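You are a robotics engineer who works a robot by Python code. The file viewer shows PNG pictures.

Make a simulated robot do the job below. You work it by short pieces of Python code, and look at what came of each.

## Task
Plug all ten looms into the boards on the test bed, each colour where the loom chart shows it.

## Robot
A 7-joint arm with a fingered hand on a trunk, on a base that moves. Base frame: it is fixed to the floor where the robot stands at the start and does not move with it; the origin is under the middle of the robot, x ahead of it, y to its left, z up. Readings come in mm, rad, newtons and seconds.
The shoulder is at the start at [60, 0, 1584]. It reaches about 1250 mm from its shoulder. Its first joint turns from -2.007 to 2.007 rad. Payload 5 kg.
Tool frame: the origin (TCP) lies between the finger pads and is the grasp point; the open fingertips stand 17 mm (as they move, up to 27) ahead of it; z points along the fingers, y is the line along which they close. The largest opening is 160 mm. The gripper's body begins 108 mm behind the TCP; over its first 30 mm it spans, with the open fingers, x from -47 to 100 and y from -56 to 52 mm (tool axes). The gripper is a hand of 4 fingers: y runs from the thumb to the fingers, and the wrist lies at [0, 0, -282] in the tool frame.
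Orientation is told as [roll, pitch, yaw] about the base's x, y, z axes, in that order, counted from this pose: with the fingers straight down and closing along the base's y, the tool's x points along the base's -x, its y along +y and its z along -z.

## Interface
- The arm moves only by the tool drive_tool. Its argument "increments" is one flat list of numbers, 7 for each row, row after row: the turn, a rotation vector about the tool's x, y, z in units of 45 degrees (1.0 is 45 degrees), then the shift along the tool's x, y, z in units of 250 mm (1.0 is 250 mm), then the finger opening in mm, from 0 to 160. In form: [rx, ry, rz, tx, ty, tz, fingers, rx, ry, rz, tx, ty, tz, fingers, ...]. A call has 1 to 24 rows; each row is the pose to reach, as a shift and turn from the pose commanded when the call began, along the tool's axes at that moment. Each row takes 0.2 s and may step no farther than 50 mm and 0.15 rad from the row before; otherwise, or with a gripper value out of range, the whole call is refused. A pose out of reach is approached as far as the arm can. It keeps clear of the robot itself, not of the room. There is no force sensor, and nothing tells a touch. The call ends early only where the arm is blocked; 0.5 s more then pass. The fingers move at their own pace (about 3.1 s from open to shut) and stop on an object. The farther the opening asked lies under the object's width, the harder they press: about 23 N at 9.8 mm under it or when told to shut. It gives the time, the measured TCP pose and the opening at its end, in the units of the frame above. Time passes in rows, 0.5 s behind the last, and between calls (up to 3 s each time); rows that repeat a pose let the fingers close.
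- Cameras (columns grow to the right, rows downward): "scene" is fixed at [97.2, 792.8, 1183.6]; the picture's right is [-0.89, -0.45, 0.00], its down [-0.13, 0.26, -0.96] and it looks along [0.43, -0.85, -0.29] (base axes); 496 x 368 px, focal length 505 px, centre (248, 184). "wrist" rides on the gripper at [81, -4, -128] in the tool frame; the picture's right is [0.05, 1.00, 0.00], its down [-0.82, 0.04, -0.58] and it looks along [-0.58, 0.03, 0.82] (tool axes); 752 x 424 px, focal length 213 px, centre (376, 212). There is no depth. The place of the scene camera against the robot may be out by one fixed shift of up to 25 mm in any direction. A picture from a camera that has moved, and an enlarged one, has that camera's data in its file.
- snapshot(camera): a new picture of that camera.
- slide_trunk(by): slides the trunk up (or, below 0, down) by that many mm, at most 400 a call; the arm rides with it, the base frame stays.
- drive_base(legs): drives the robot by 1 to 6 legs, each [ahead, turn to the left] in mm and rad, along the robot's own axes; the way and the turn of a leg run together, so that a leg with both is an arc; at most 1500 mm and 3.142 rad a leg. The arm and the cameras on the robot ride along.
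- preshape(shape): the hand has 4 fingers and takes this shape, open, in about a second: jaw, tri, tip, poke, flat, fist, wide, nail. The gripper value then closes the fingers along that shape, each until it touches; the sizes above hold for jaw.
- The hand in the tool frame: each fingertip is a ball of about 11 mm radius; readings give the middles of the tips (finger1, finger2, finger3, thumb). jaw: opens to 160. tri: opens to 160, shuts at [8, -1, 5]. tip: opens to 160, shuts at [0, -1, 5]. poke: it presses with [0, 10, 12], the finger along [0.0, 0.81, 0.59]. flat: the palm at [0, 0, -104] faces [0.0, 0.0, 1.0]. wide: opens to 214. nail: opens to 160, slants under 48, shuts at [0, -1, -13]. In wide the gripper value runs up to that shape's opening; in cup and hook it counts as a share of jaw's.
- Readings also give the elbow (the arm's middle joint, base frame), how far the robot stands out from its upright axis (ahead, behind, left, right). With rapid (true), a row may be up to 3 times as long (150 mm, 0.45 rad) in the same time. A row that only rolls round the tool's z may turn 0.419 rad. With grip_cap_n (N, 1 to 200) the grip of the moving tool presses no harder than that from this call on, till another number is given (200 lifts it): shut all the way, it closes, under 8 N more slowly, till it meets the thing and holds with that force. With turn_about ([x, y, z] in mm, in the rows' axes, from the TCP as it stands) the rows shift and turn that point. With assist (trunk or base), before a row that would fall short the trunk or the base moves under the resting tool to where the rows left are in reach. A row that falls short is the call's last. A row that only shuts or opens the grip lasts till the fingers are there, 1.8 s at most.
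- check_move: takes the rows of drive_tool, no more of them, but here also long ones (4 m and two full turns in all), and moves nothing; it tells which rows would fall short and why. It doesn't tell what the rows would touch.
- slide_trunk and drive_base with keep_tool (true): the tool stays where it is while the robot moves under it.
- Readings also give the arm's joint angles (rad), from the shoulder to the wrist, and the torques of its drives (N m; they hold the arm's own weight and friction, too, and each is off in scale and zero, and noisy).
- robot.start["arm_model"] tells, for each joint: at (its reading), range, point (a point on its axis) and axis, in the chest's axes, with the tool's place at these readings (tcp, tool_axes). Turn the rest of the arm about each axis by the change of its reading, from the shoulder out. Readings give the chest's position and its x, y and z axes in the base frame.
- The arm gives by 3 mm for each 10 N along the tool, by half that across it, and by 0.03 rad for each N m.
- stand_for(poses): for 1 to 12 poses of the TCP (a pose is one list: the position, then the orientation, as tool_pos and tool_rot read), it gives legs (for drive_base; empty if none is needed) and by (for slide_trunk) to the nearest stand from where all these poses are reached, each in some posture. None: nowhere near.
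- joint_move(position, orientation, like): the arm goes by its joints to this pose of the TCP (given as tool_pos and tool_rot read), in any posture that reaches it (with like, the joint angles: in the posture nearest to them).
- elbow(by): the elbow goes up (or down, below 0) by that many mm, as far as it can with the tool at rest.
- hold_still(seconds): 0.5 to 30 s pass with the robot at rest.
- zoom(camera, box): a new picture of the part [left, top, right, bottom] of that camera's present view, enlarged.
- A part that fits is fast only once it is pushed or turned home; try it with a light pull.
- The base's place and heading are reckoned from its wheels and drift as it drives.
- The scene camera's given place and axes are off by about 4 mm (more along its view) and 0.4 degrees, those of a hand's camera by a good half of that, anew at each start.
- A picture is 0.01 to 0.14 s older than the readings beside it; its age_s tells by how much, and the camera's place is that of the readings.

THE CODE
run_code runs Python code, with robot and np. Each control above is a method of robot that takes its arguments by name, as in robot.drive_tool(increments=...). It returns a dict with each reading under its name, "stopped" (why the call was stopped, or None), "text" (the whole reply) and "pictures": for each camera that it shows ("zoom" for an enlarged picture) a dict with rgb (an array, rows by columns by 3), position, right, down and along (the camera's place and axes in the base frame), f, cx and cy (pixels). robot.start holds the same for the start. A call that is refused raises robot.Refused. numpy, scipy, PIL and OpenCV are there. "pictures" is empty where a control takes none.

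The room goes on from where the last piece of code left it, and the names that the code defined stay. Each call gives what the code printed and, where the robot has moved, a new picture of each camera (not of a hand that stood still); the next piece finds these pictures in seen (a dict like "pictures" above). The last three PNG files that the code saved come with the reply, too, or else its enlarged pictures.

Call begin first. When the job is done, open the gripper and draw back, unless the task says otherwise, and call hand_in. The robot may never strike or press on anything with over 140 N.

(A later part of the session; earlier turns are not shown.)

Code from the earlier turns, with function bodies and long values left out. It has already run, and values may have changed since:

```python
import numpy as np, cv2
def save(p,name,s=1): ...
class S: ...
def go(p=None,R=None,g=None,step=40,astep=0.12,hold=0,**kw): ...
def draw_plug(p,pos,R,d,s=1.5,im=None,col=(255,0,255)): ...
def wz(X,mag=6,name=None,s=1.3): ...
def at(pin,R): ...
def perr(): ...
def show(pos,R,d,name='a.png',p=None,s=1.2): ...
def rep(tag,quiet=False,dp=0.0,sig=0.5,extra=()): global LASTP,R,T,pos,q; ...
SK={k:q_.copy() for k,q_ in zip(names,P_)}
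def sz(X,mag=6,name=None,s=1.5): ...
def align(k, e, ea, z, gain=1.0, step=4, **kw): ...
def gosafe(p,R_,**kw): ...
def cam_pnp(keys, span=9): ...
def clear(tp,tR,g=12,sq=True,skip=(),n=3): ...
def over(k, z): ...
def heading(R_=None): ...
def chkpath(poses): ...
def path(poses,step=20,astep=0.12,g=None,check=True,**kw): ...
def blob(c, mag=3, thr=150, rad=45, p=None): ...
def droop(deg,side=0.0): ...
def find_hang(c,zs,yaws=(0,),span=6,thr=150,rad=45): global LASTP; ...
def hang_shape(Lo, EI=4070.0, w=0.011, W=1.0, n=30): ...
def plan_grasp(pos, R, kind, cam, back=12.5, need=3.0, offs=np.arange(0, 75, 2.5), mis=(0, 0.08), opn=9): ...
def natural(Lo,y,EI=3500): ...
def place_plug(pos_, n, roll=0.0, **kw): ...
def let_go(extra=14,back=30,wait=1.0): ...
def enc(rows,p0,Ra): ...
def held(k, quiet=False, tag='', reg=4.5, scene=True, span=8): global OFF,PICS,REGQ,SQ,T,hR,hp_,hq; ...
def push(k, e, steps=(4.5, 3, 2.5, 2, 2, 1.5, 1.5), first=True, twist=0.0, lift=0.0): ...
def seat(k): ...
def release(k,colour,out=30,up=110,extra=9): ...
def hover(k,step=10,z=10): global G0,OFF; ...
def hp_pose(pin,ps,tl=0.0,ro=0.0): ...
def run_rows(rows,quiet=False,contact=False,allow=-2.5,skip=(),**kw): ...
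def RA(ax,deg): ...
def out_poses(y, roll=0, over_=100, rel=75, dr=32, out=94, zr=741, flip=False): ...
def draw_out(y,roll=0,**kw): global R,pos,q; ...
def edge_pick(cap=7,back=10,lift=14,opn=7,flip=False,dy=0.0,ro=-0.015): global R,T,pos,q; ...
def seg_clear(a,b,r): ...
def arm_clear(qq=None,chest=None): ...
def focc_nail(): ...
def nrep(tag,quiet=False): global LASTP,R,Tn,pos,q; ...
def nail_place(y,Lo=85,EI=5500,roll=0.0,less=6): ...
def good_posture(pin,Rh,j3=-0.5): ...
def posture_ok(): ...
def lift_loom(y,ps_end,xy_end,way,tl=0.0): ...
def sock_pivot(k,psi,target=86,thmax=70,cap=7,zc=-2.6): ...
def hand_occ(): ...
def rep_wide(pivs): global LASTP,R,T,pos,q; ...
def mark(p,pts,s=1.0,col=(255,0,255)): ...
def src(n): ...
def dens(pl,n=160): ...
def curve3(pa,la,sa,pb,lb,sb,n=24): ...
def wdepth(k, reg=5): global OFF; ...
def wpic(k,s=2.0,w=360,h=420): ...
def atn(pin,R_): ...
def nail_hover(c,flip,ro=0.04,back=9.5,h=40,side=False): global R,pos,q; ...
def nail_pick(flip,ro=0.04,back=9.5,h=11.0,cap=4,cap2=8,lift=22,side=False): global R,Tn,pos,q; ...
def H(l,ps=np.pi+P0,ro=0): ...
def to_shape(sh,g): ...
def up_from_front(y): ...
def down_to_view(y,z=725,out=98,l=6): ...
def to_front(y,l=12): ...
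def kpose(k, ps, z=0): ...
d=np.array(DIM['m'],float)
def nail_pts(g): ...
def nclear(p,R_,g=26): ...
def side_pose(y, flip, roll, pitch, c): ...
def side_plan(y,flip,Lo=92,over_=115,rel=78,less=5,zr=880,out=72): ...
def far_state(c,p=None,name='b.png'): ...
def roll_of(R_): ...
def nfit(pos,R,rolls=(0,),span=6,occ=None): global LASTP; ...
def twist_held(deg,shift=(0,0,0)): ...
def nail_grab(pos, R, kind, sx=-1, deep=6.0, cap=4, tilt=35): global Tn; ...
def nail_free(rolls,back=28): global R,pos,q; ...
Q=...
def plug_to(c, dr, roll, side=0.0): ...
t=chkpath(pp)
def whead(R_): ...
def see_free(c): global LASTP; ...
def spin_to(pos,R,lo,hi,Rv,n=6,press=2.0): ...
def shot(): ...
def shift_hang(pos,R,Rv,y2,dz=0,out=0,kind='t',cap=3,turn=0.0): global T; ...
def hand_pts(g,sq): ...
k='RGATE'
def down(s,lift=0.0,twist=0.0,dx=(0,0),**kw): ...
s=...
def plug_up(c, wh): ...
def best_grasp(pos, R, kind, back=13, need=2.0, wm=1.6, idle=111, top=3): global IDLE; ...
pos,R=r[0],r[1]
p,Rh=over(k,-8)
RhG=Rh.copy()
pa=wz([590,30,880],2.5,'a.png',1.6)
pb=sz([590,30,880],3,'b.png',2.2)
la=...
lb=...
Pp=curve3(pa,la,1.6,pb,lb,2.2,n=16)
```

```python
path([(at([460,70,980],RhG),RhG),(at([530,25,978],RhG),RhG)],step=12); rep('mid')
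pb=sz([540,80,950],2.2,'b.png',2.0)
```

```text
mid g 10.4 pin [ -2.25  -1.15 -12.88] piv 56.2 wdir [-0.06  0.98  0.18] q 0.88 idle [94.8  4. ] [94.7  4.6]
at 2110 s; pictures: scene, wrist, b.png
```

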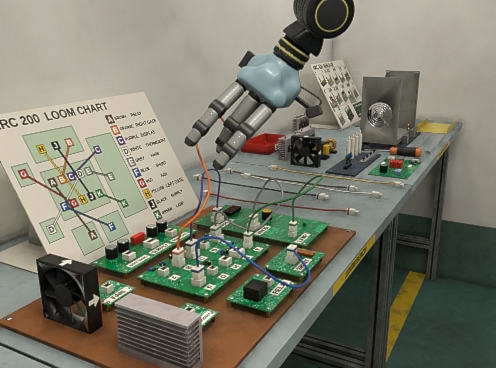

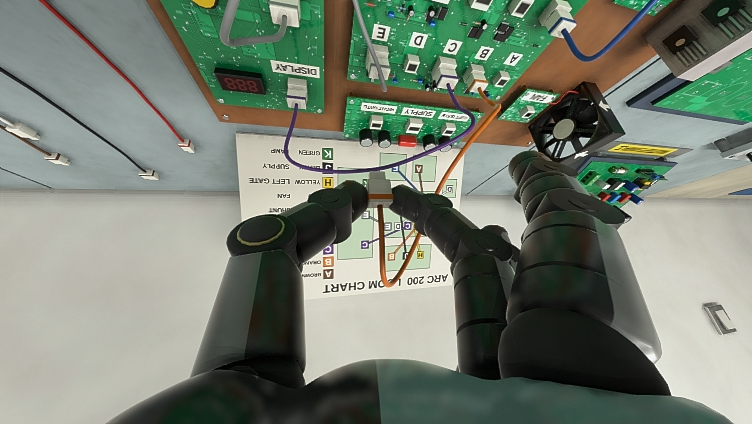

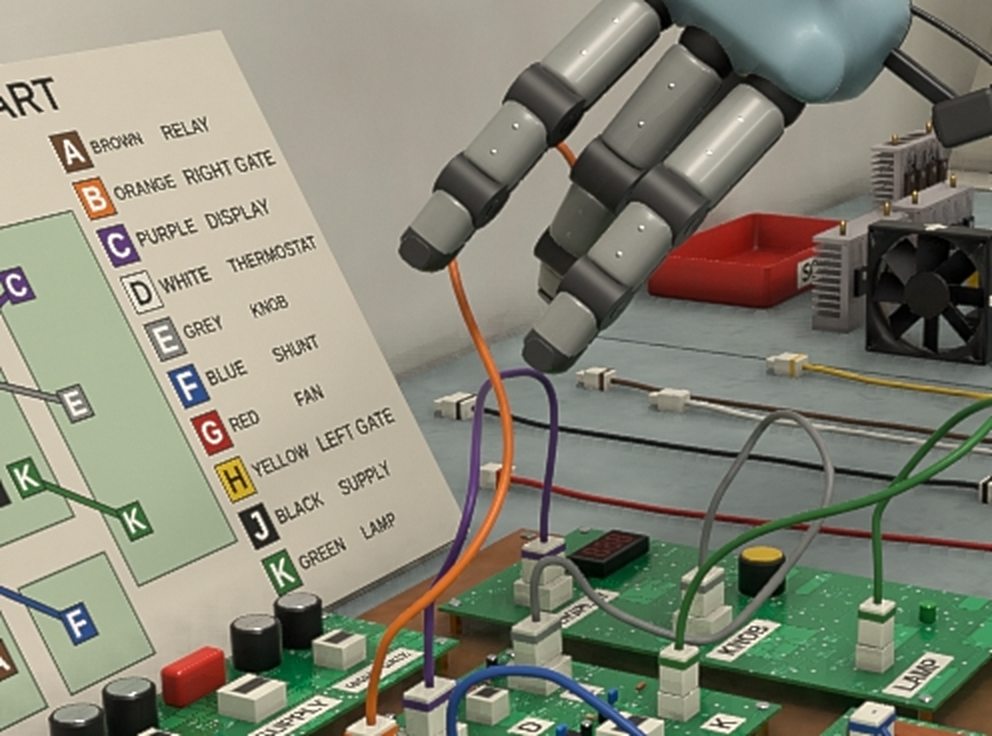

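```python
path([(at([600,35,965],RhG),RhG),(at([645,50,935],RhG),RhG)],step=12); rep('past')
pb=sz([580,80,920],2.2,'b.png',2.0)
```

```text
past g 10.4 pin [ -2.25  -1.17 -12.88] piv 56.0 wdir [-0.06  0.98  0.18] q 0.91 idle [94.8  4. ] [94.7  4.6]
at 2113 s; pictures: scene, wrist, b.png
```

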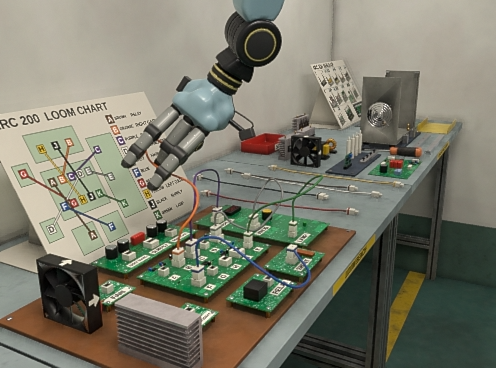

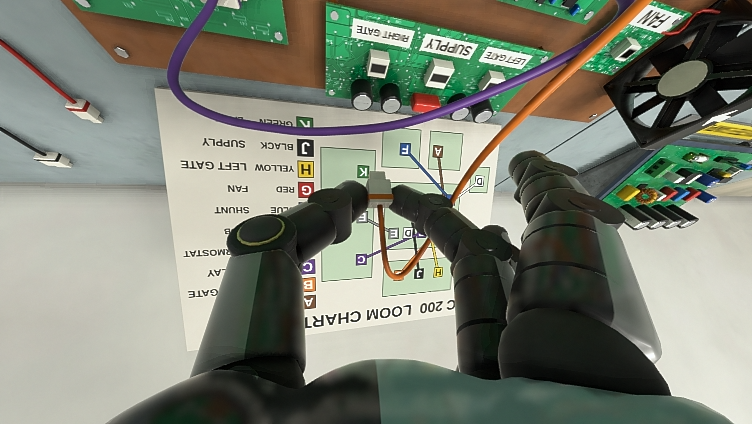

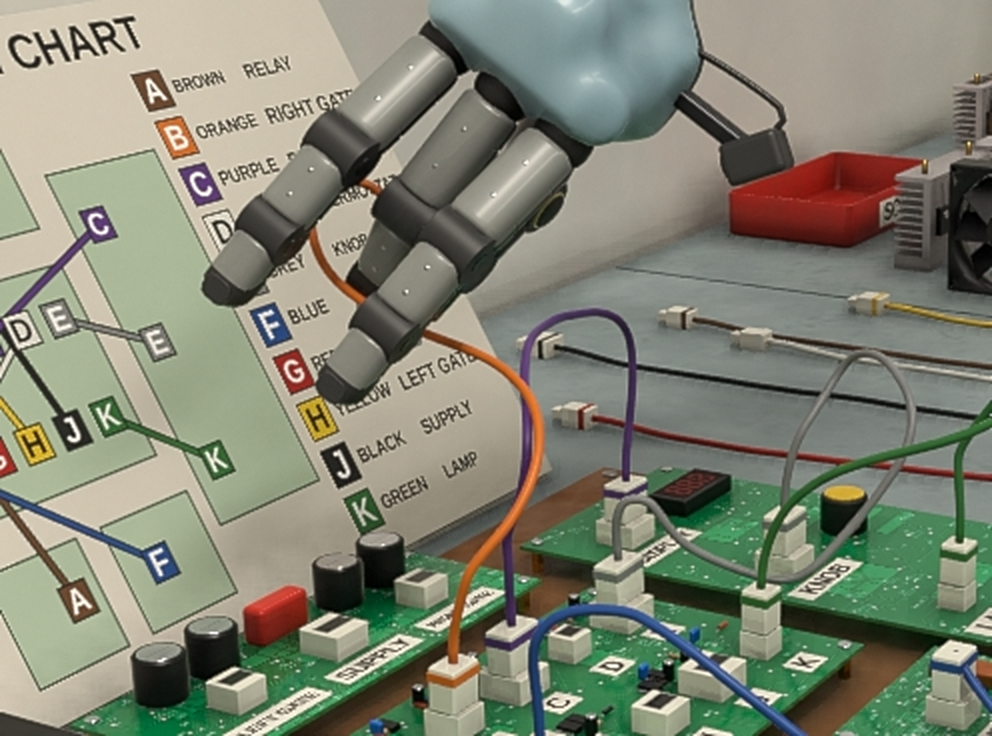

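```python
p,Rh=over(k,30); gosafe(p+[4,0,0],Rh,step=10,quiet=True); rep('low')
pb=sz([610,80,860],3,'b.png',2.0); pa=wz(SK[k]+[0,0,20],3,'a.png',1.5)
```

```text
low g 10.4 pin [ -2.2   -1.16 -12.89] piv 55.8 wdir [-0.06  0.98  0.18] q 0.86 idle [94.8  4. ] [94.7  4.6]
at 2115 s; pictures: scene, wrist, b.png, a.png
```

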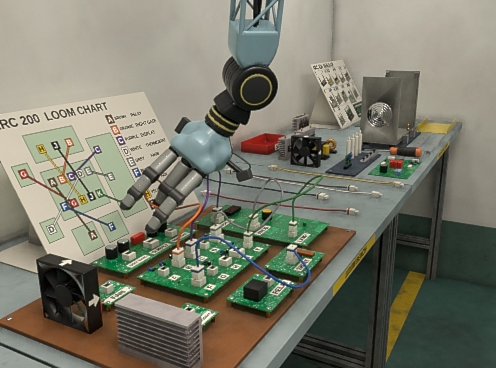

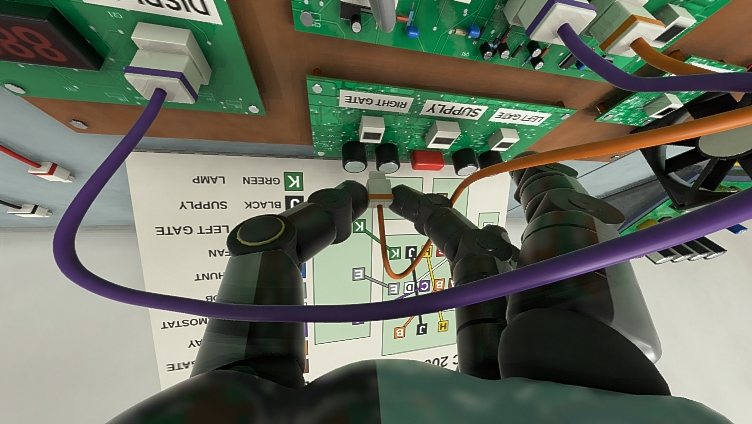

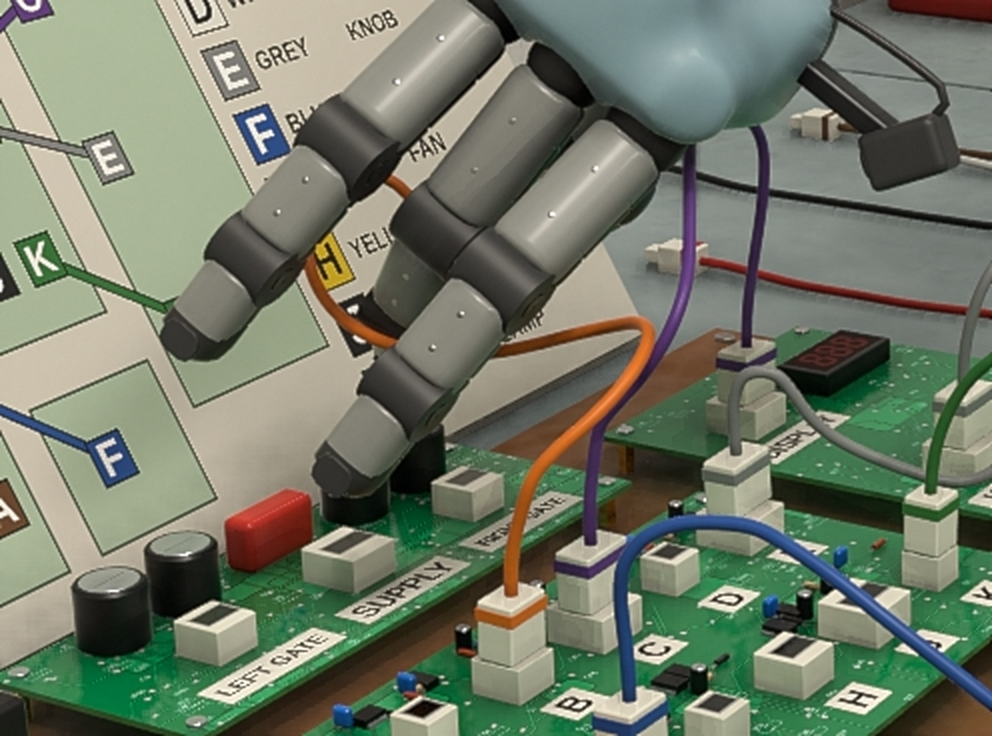

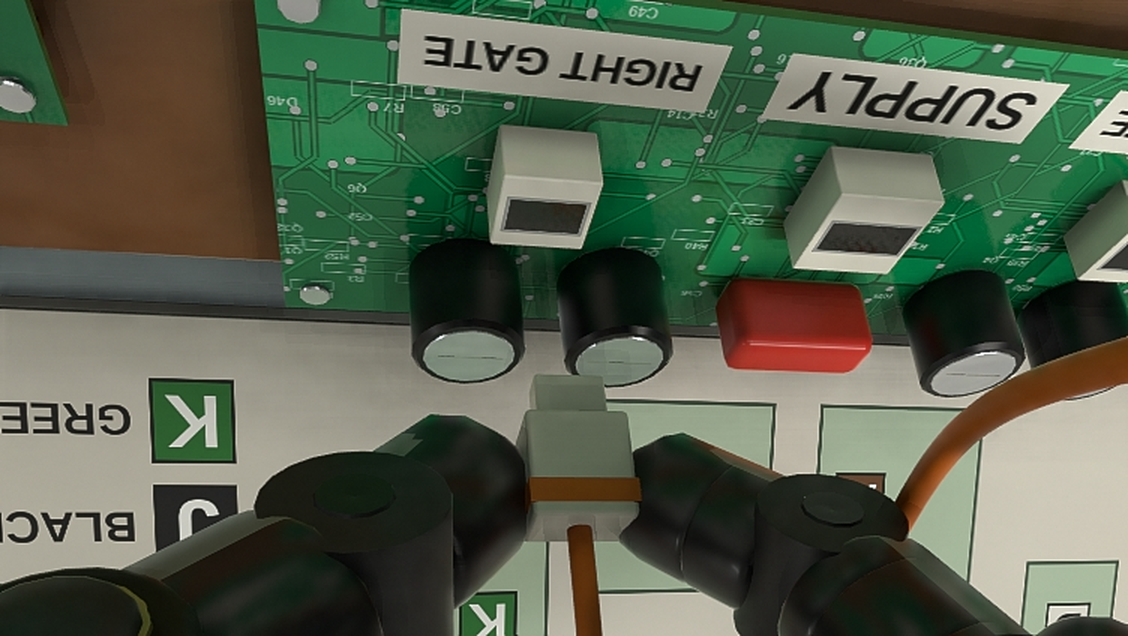

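```python
for n in ['fixframe','register','sock_off','cmdcam','sccam','perr','resync','loc','fit_plug','run_rows','pinpos']:
    print(src(n))
import inspect
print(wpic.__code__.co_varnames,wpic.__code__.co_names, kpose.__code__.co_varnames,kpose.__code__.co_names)
```

```text
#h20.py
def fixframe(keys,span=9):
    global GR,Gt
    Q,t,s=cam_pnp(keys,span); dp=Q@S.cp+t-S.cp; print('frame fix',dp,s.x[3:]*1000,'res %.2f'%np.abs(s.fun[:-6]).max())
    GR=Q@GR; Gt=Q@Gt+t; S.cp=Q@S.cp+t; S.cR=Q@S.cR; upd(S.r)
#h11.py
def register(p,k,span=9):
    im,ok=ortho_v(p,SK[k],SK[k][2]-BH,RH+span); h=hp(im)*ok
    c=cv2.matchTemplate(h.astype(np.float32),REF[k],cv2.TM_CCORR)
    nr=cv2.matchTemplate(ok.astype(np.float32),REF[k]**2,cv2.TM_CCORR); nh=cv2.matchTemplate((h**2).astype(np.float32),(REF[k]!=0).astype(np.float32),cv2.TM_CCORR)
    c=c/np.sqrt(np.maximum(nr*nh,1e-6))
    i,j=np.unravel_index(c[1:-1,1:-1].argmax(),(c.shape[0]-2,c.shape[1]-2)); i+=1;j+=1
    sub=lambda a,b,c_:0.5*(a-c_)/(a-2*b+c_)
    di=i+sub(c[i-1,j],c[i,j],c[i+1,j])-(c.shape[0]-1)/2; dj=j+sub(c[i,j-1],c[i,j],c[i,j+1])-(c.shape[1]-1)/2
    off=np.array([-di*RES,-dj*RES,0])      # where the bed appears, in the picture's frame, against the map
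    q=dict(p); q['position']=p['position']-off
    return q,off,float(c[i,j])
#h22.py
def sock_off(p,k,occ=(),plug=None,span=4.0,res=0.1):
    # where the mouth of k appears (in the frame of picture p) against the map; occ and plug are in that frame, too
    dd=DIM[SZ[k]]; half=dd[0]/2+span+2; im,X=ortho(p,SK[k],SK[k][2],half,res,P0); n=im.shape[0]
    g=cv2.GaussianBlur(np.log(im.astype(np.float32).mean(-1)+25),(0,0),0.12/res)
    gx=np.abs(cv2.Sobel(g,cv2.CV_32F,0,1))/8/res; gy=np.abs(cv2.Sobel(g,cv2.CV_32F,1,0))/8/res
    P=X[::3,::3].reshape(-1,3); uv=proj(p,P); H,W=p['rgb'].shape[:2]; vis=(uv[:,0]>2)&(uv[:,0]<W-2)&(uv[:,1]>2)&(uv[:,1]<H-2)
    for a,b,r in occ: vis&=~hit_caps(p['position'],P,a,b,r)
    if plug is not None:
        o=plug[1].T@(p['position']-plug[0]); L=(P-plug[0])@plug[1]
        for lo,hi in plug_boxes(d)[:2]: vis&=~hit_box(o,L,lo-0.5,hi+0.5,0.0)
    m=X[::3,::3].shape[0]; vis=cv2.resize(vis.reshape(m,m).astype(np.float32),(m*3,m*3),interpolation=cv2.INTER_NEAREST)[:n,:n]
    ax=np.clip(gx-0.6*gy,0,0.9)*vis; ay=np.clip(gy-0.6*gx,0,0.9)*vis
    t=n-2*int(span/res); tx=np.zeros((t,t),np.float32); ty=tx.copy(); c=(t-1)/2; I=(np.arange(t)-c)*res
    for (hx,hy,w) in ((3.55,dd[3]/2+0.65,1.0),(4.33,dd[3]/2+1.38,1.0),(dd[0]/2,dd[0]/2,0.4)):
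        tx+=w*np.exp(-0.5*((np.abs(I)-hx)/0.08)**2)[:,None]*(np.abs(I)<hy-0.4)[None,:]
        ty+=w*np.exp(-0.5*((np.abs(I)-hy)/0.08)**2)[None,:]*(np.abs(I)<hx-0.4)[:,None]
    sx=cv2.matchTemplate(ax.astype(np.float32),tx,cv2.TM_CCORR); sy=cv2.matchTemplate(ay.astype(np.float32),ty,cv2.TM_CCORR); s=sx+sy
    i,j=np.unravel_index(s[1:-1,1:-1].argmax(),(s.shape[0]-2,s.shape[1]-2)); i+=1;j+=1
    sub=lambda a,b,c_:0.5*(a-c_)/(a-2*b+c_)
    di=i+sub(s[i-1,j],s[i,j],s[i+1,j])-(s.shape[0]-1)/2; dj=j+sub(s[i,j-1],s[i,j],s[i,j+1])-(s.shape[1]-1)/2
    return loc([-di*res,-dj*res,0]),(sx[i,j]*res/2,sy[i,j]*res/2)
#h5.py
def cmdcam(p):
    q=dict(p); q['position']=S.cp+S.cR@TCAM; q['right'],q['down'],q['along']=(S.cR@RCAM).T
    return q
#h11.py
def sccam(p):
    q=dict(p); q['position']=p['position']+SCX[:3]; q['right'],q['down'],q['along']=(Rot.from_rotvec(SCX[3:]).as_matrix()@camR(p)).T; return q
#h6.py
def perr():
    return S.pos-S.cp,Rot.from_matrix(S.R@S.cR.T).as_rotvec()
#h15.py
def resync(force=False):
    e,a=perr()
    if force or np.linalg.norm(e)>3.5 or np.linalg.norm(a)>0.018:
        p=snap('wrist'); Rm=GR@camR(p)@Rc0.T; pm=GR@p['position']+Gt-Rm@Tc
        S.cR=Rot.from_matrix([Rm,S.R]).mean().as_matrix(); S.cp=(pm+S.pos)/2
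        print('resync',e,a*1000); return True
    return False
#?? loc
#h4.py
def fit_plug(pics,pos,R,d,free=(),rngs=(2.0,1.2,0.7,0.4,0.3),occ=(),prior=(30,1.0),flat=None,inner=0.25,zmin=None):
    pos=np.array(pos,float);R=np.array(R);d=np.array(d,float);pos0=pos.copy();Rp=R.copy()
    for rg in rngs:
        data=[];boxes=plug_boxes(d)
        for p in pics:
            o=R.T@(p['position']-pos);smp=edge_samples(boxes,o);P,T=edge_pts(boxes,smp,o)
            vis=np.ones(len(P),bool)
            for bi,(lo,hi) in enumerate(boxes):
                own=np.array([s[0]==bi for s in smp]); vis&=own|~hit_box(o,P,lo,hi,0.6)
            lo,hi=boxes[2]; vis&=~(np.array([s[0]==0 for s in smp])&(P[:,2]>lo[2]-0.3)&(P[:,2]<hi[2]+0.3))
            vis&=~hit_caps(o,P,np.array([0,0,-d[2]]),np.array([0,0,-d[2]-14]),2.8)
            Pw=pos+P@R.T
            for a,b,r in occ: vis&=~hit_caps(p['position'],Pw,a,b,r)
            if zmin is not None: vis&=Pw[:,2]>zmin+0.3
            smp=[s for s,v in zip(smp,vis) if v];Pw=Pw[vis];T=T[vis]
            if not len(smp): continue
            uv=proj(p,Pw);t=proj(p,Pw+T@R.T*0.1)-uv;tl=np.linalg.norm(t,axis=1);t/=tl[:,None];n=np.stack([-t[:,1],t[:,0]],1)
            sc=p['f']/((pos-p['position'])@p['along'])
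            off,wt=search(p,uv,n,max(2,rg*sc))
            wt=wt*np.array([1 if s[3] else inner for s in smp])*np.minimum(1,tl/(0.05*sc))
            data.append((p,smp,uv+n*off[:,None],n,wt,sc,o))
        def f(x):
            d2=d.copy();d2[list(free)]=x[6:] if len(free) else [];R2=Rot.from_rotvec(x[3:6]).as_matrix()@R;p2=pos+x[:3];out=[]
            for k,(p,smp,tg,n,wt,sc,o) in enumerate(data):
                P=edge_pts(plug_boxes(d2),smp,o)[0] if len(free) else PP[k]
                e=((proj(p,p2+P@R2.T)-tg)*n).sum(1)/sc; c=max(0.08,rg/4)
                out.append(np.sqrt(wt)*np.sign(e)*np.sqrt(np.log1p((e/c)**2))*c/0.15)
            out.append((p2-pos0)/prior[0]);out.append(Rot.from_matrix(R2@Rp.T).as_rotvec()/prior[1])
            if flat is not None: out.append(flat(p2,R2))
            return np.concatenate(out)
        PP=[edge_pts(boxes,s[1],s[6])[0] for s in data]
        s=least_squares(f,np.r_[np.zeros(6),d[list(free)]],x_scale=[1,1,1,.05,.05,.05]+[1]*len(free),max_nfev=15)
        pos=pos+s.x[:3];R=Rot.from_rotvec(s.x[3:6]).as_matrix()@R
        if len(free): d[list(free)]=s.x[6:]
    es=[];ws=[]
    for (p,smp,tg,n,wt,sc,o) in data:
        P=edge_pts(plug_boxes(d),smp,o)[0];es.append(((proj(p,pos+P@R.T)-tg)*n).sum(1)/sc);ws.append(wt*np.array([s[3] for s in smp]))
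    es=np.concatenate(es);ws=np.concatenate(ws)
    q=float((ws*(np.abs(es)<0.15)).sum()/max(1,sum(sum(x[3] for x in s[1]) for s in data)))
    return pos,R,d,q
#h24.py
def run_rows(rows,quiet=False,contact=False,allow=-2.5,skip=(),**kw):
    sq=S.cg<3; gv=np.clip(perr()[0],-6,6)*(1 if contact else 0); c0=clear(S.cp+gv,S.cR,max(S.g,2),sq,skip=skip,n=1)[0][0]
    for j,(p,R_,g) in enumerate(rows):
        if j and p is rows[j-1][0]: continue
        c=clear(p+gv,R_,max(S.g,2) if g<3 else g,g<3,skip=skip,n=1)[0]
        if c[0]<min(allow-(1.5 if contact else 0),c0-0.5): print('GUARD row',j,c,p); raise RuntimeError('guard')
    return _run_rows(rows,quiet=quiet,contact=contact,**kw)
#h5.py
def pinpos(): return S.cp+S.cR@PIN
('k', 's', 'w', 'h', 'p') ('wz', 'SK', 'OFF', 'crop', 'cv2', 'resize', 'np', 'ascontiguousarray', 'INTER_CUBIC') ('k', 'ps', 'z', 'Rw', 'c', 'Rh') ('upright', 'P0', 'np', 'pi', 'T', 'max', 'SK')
at 2115 s; pictures: none, as the robot has not moved
```

```python
OFF=np.zeros(3); p,Rh=over(k,14); gosafe(p,Rh,step=6,quiet=True); G0=perr()[0]; print('G0',G0)
Q,t,s=cam_pnp(['RGATE','SUPPLY','LGATE','DISPLAY']); print('pnp shift',Q@S.cp+t-S.cp,s.x[3:]*1000,np.abs(s.fun[:-6]).max())
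e,ea=held(k,reg=6,scene=False)
pb=sz(SK[k]+[0,0,15],5,'b.png',2.0); save(draw_plug(PICS[0],hp_,hR,d,1.2),'a.png')
```

```text
G0 [ 0.76  1.58 -0.56]
Traceback (most recent call last):
  File "code345", line 2, in <module>
    Q,t,s=cam_pnp(['RGATE','SUPPLY','LGATE','DISPLAY']); print('pnp shift',Q@S.cp+t-S.cp,s.x[3:]*1000,np.abs(s.fun[:-6]).max())
          ~~~~~~~^^^^^^^^^^^^^^^^^^^^^^^^^^^^^^^^^^^^^^
TypeError: 'numpy.ndarray' object is not callable
at 2116 s; pictures: scene, wrist, 2638_zoom.png
```

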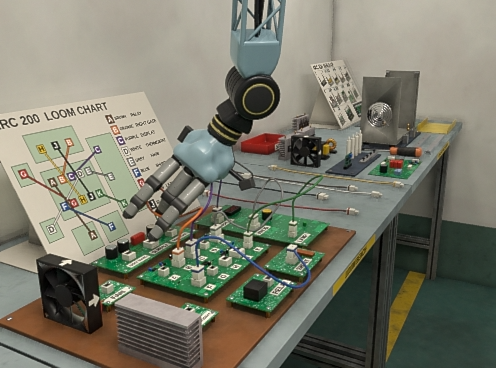

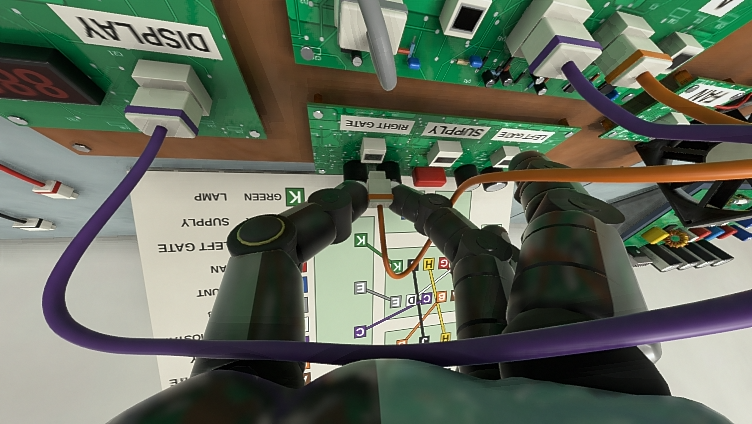

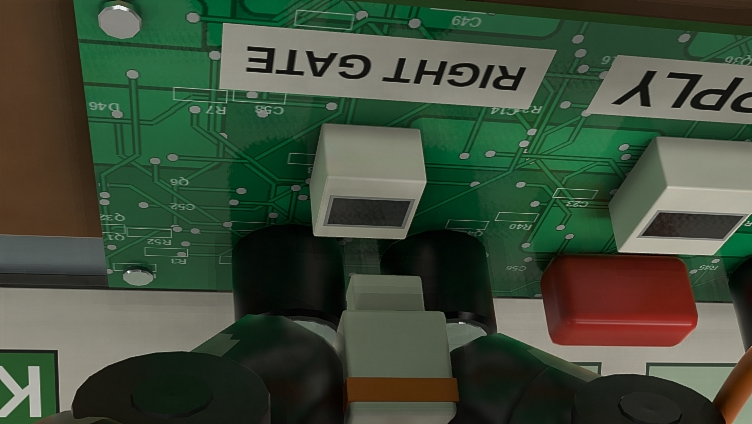

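```python
import glob,re,ast,os
fs=sorted(glob.glob('/workdir/runs/start0/h*.py'),key=lambda f:int(re.sub(r'\D','',os.path.basename(f)) or 0))
defs={}
for f in fs:
    tx=open(f).read()
    for nd in ast.parse(tx).body:
        if isinstance(nd,ast.FunctionDef): defs[nd.name]=ast.get_source_segment(tx,nd)
bad=[n for n in defs if not callable(globals().get(n))]; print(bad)
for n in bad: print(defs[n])
```

```text
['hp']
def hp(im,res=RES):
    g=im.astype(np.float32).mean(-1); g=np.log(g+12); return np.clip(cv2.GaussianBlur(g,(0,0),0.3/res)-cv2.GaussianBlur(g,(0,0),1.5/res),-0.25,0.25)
at 2116 s; pictures: none, as the robot has not moved
```

```python
exec(defs['hp'],globals())
Q,t,s=cam_pnp(['RGATE','SUPPLY','LGATE','DISPLAY']); print('pnp shift',Q@S.cp+t-S.cp,s.x[3:]*1000,np.abs(s.fun[:-6]).max())
e,ea=held(k,reg=6,scene=False)
pb=sz(SK[k]+[0,0,15],5,'b.png',2.0); save(draw_plug(PICS[0],hp_,hR,d,1.2),'a.png')
```

```text
RGATE [-0.07 -1.28] 0.79
   SUPPLY [-0.12 -0.88] 0.83
   LGATE [-0.17 -0.69] 0.75
   DISPLAY [-0.05 -2.31] 0.46
pnp shift [ 0.9   1.37 -0.65] [0.92 0.12 0.16] 0.3132210588592936
 tip [-0.48  1.25 14.04] ang [ 0.1  0.2 -0.2] q 0.81 reg 38 27 dq 0.00 pin [ -2.32  -1.11 -12.85] piv 56 OFF [ 0.25 -1.28  0.  ] g 10.4
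at 2116 s; pictures: b.png, a.png
```

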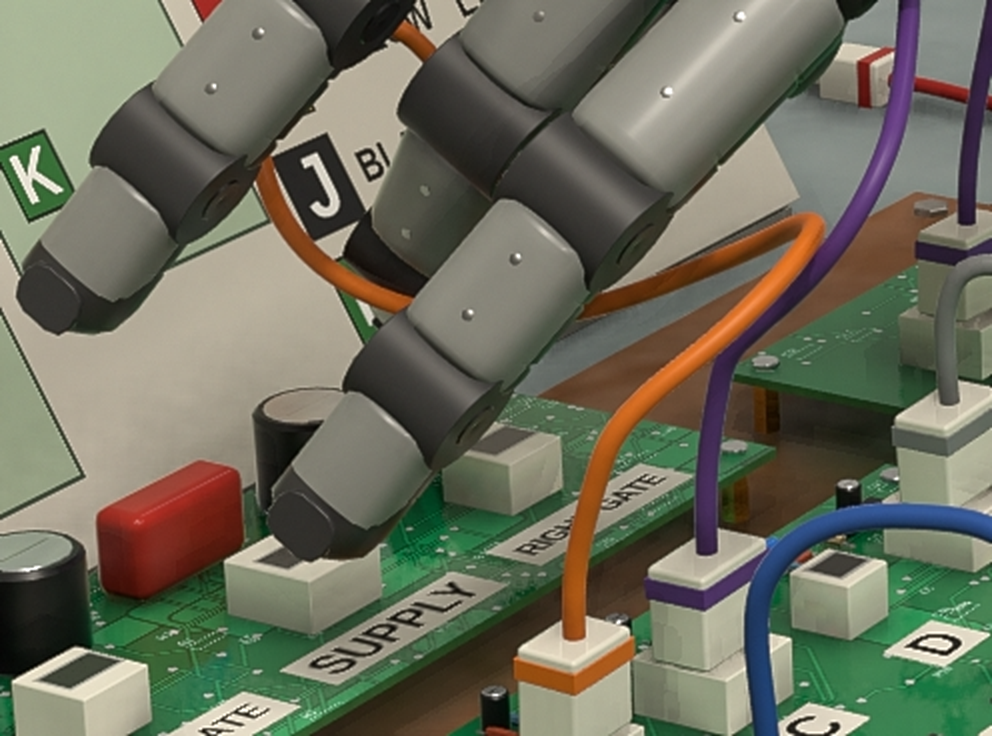

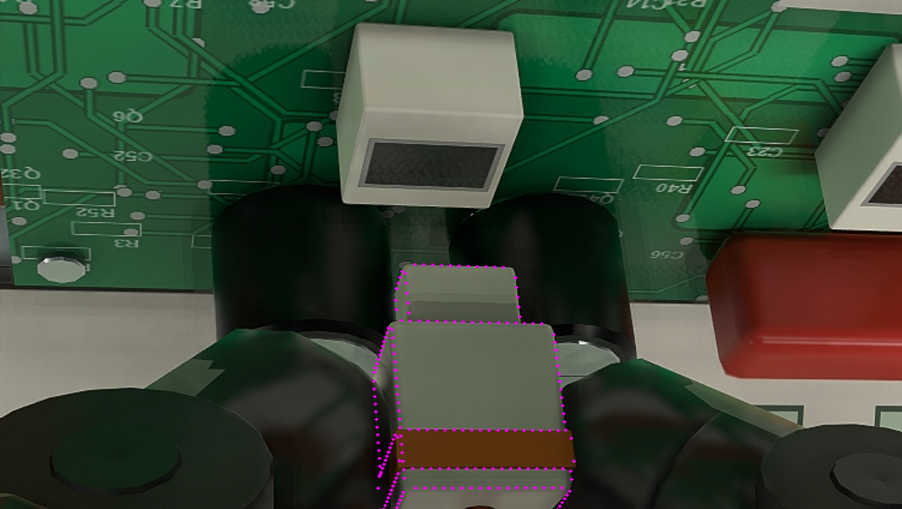

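```python
OFF=np.array([-0.85,-1.4,0.6]); e,ea=held(k,scene=False)
align(k,e,ea,4.5); e,ea=held(k,scene=False); print(perr()[0]-G0)
align(k,e,ea,1.5,grip_cap_n=15,hold=1); e,ea=held(k,scene=False); print(perr()[0]-G0)
save(draw_plug(PICS[0],hp_,hR,d,1.2),'a.png')
```

```text
tip [ 0.35  1.44 13.45] ang [ 0.   0.2 -0.2] q 0.81 reg 38 27 dq 0.00 pin [ -2.34  -1.11 -12.84] piv 56 OFF [-0.61 -1.46  0.6 ] g 10.4
 tip [0.93 0.28 4.56] ang [ 0.1 -0.2  0. ] q 0.91 reg 29 25 dq 0.00 pin [ -2.46  -1.07 -12.78] piv 56 OFF [-1.6 -1.7  0.6] g 10.4
[ 0.29  0.31 -0.75]
 tip [-1.62 -0.88  1.62] ang [ 0.1 -0.   0.4] q 0.94 reg 19 13 dq 0.00 pin [ -2.56  -1.13 -12.66] piv 56 OFF [-0.05 -0.79  0.6 ] g 10.3
[ 0.76 -0.59 -1.2 ]
at 2118 s; pictures: scene, wrist, a.png
```

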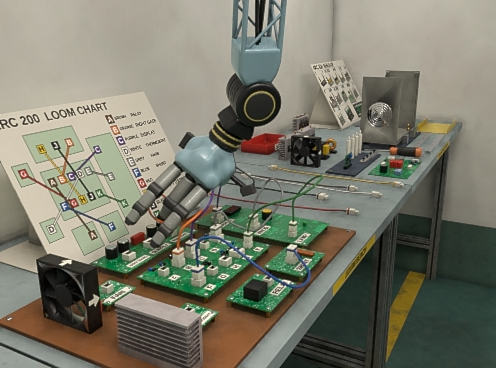

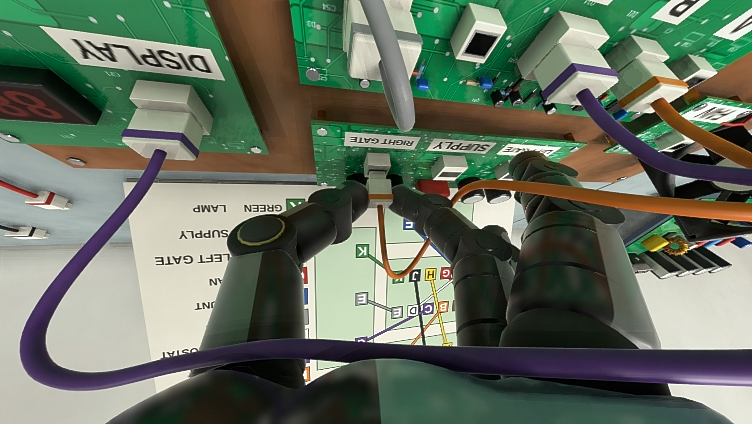

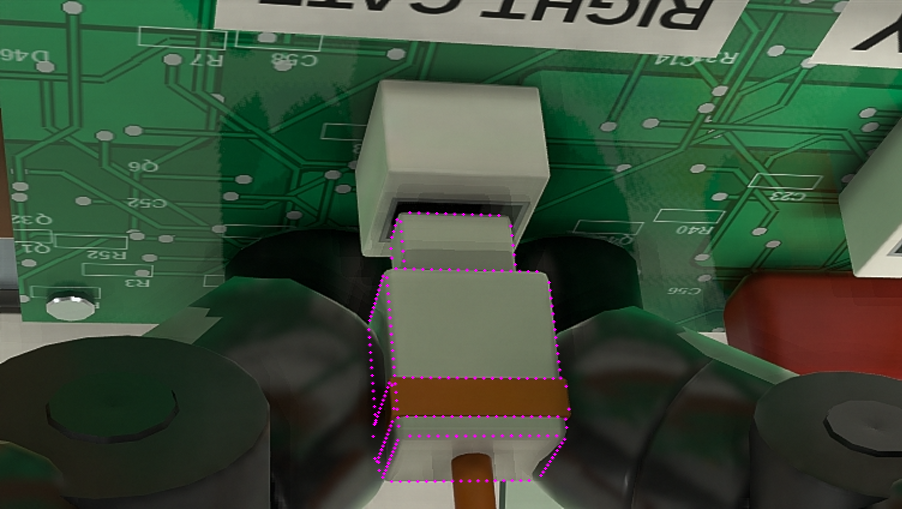

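```python
Q,t,s=cam_pnp(['RGATE','SUPPLY','LGATE']); sh=Q@S.cp+t-S.cp; print('pnp shift',sh,s.x[3:]*1000,np.abs(s.fun[:-6]).max(),'perr',perr()[0])
OFF=-(sh+perr()[0])/2; e,ea=held(k,scene=False)
save(draw_plug(PICS[0],hp_,hR,d,1.2),'a.png')
```

```text
RGATE [ 0.38 -0.51] 0.67
   SUPPLY [0.55 0.15] 0.75
   LGATE [0.66 0.48] 0.59
pnp shift [ 1.09  0.74 -1.02] [1.5  0.18 4.15] 0.4734171027710469 perr [ 1.52  0.99 -1.75]
 tip [-0.34 -0.53  0.82] ang [0.2 0.  0.3] q 0.93 reg 18 13 dq 0.00 pin [ -2.53  -1.12 -12.68] piv 56 OFF [-1.32 -1.09  1.38] g 10.3
at 2118 s; pictures: a.png
```

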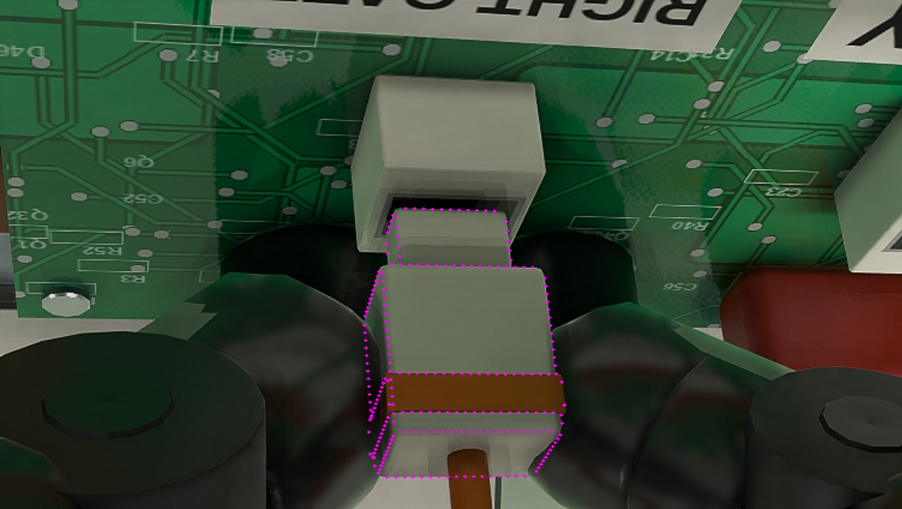

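```python
G0=perr()[0]
down(1.0,dx=(0.2,0.3)); down(2.5); z=wdepth(k)
if z<-1.2:
    down(2.5); z=wdepth(k)
save(draw_plug(PICS[0],hp_,hR,d,1.2),'a.png')
```

```text
wrist: tip -0.9 raw [ 2.77  1.1  -2.61] ang [ 0.8 -2.7  0.5] q 0.95 reg 18 13 pin [ -2.54  -1.04 -12.52] give [-1.   -0.09  2.1 ] g 10.5
at 2119 s; pictures: scene, wrist, a.png
```

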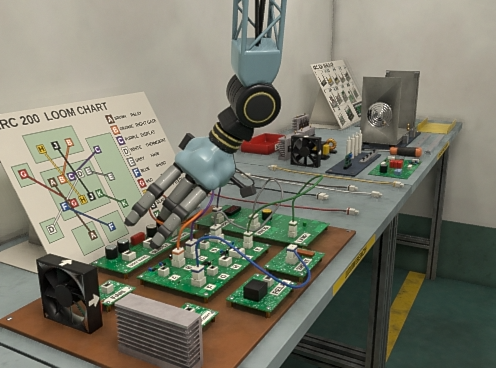

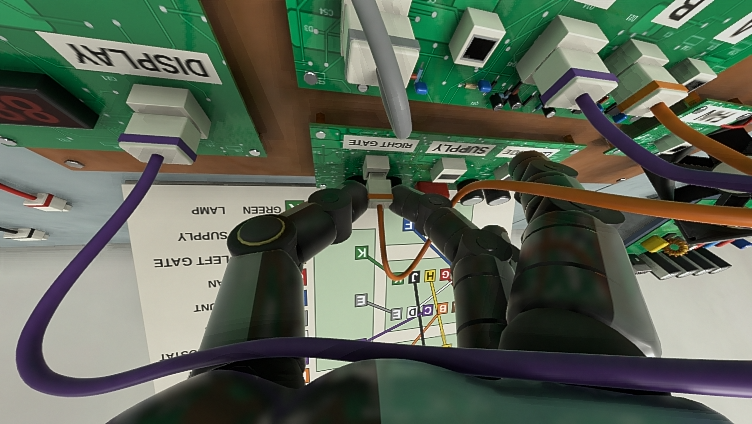

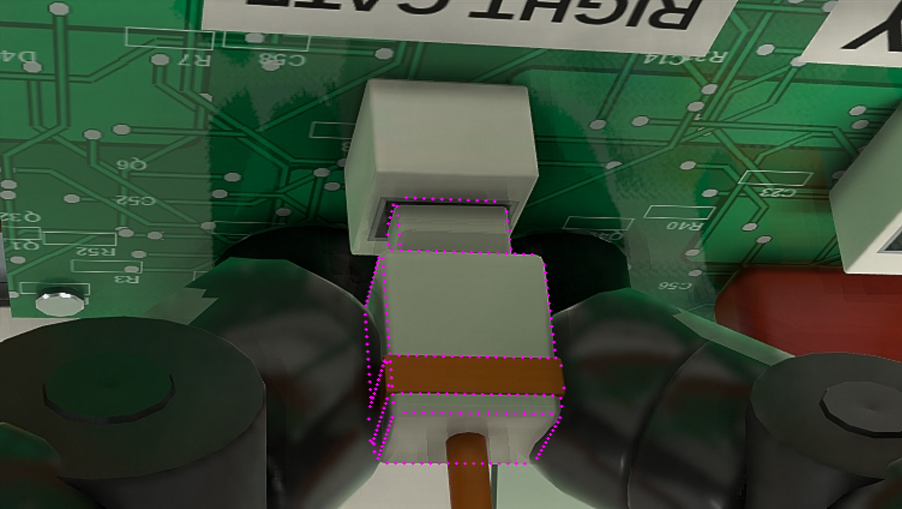

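```python
down(2.0,dx=(1.0,0)); z=wdepth(k)
down(2.0,dx=(0.3,0)); z=wdepth(k)
save(draw_plug(PICS[0],hp_,hR,d,1.2),'a.png')
```

```text
wrist: tip -1.9 raw [ 4.29  1.06 -4.38] ang [ 1.6 -1.1  0.7] q 0.96 reg 17 14 pin [ -2.53  -1.   -12.37] give [-1.59  0.55  2.5 ] g 11.1
  wrist: tip -3.0 raw [ 5.32  1.17 -6.04] ang [2.1 0.6 0.8] q 0.95 reg 18 15 pin [ -2.54  -0.98 -12.11] give [-0.   -0.66  3.81] g 11.2
at 2120 s; pictures: scene, wrist, a.png
```

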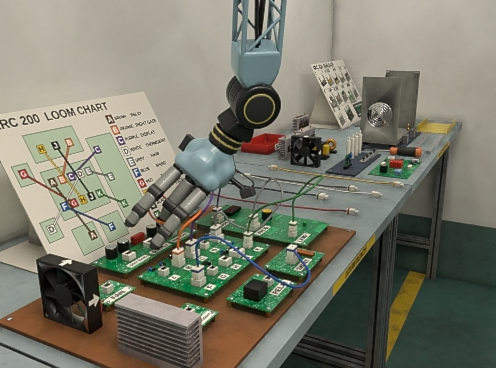

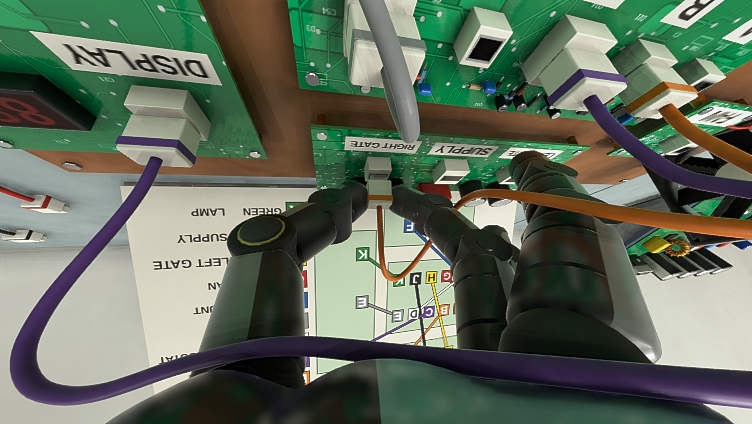

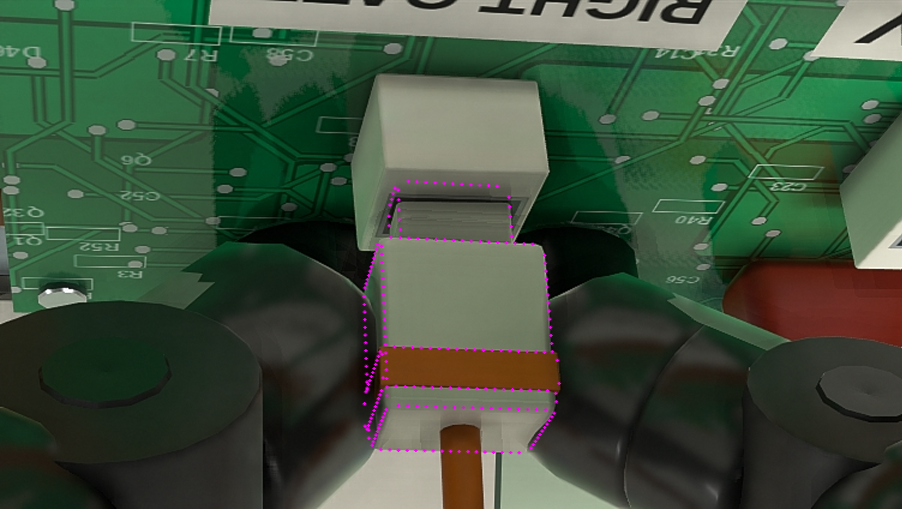

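```python
for i in range(4):
    down(2.0 if i<2 else 1.5,dx=(0,0.5 if i==0 else 0)); z=wdepth(k,reg=7)
    if z<-7.3: break
save(draw_plug(PICS[0],hp_,hR,d,1.2),'a.png')
```

```text
wrist: tip -3.8 raw [ 7.27  1.53 -7.9 ] ang [1.2 0.6 1.1] q 0.92 reg 18 14 pin [ -2.5   -0.87 -11.95] give [0.01 0.44 3.4 ] g 11.2
  wrist: tip -6.9 raw [ 4.65  3.45 -9.72] ang [1.3 0.4 1.7] q 0.95 reg 16 6 pin [ -2.49  -0.86 -11.76] give [-2.41 -1.14  4.9 ] g 11.2
  wrist: tip -6.9 raw [  7.61   3.17 -11.28] ang [1.7 1.  1.4] q 0.92 reg 19 9 pin [ -2.5   -0.93 -11.86] give [-1.6  -1.25  4.4 ] g 11.3
  wrist: tip -9.9 raw [  4.65   4.04 -12.7 ] ang [2.1 2.3 1.6] q 0.92 reg 4 7 pin [ -2.48  -1.05 -11.87] give [-1.2  -0.86  5.6 ] g 11.3
at 2123 s; pictures: scene, wrist, a.png
```

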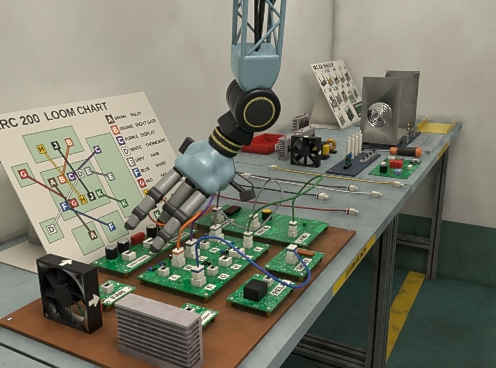

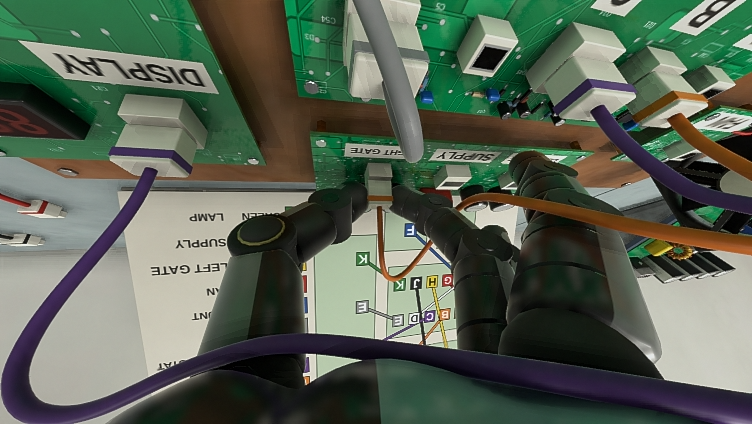

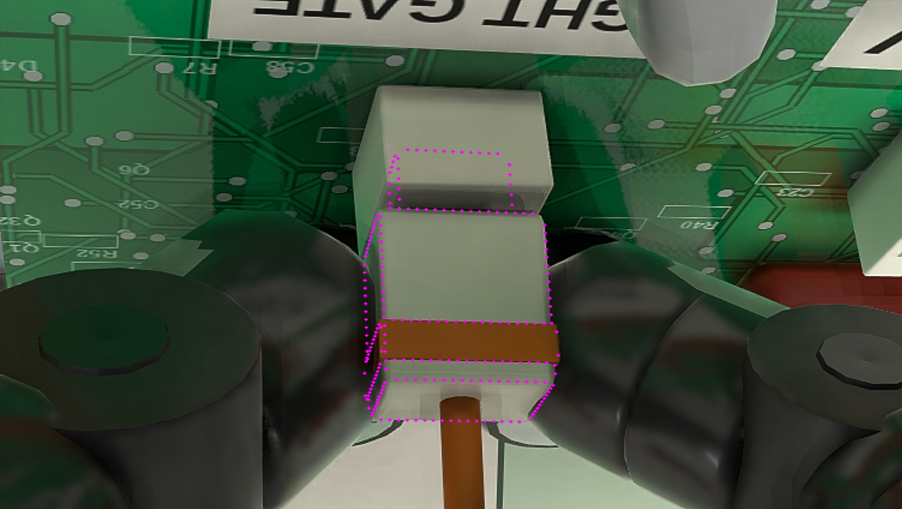

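```python
down(2.5,dx=(-0.4,0.3)); print(perr()[0]-G0,S.g)
save(wpic(k),'a.png') if False else None
pw=wz(SK[k]+[0,0,3],6,'a.png',1.6)
```

```text
[-0.2  -0.78  6.6 ] 11.3
at 2124 s; pictures: scene, wrist, a.png
```

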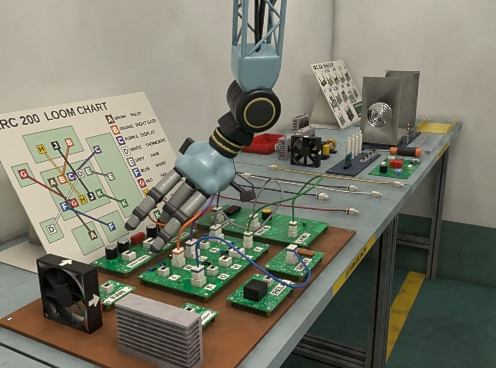

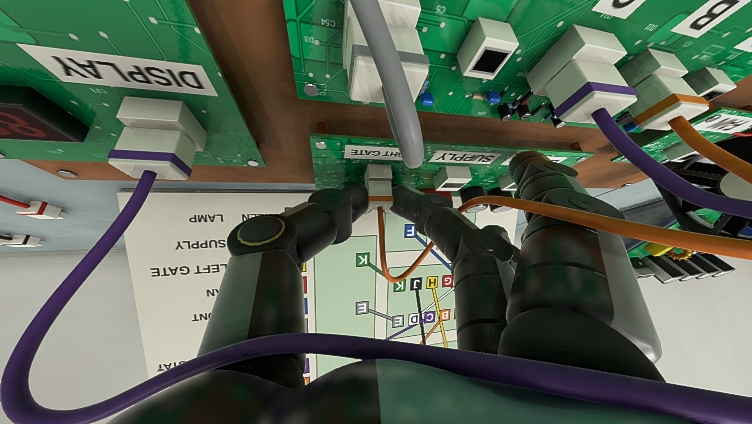

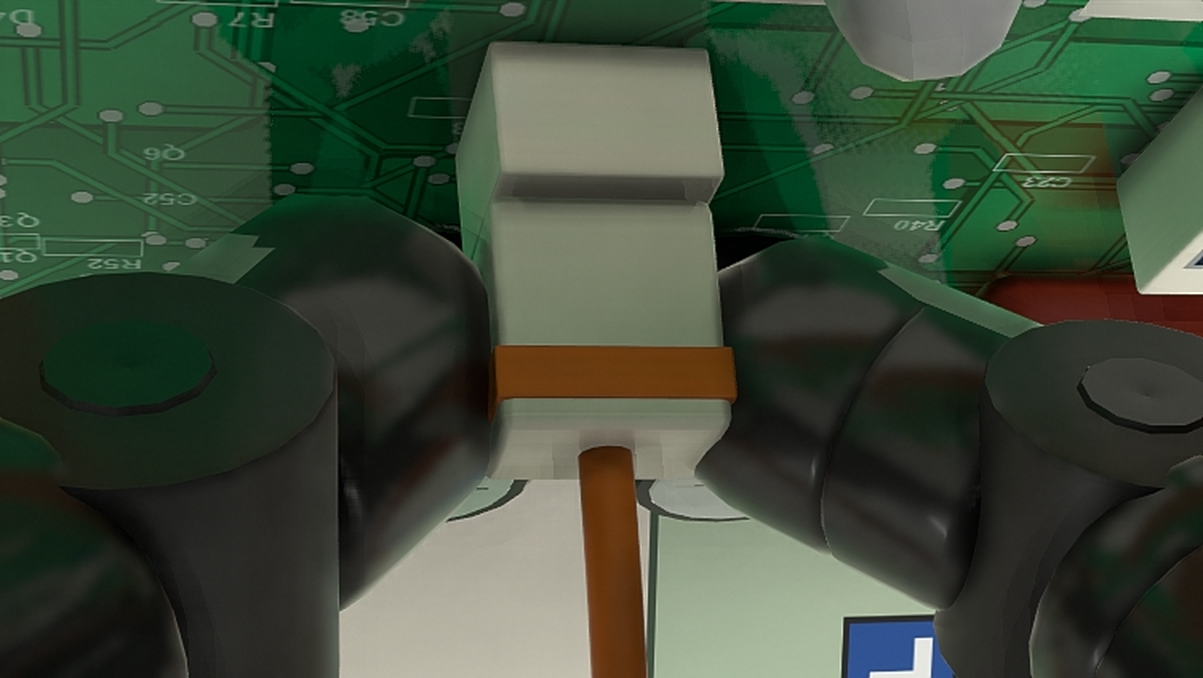

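```python
down(2.0,dx=(-0.4,0.2)); print(perr()[0]-G0,S.g, clear(S.pos,S.R,S.g,True,skip=(k,),n=4))
pw=wz(SK[k]+[0,0,3],6,'a.png',1.6)
g0=(perr()[0]-G0)[2]
go(S.cp+[0,0,min(11,g0+3.0)],step=1.5,quiet=True,contact=True); print('pull',perr()[0]-G0,S.g)
pw=wz(SK[k]+[0,0,3],6,'b.png',1.6)
```

```text
[-0.1  -0.89  8.3 ] 11.9 [(2.4, 'thnail', 'cap4'), (5.1, 'idle+30', 'gates'), (8.7, 'f2nail', 'cap3'), (12.2, 'idle+30', 'parts2')]
pull [-1.21 -0.58 -0.3 ] 11.1
at 2126 s; pictures: scene, wrist, a.png, b.png
```

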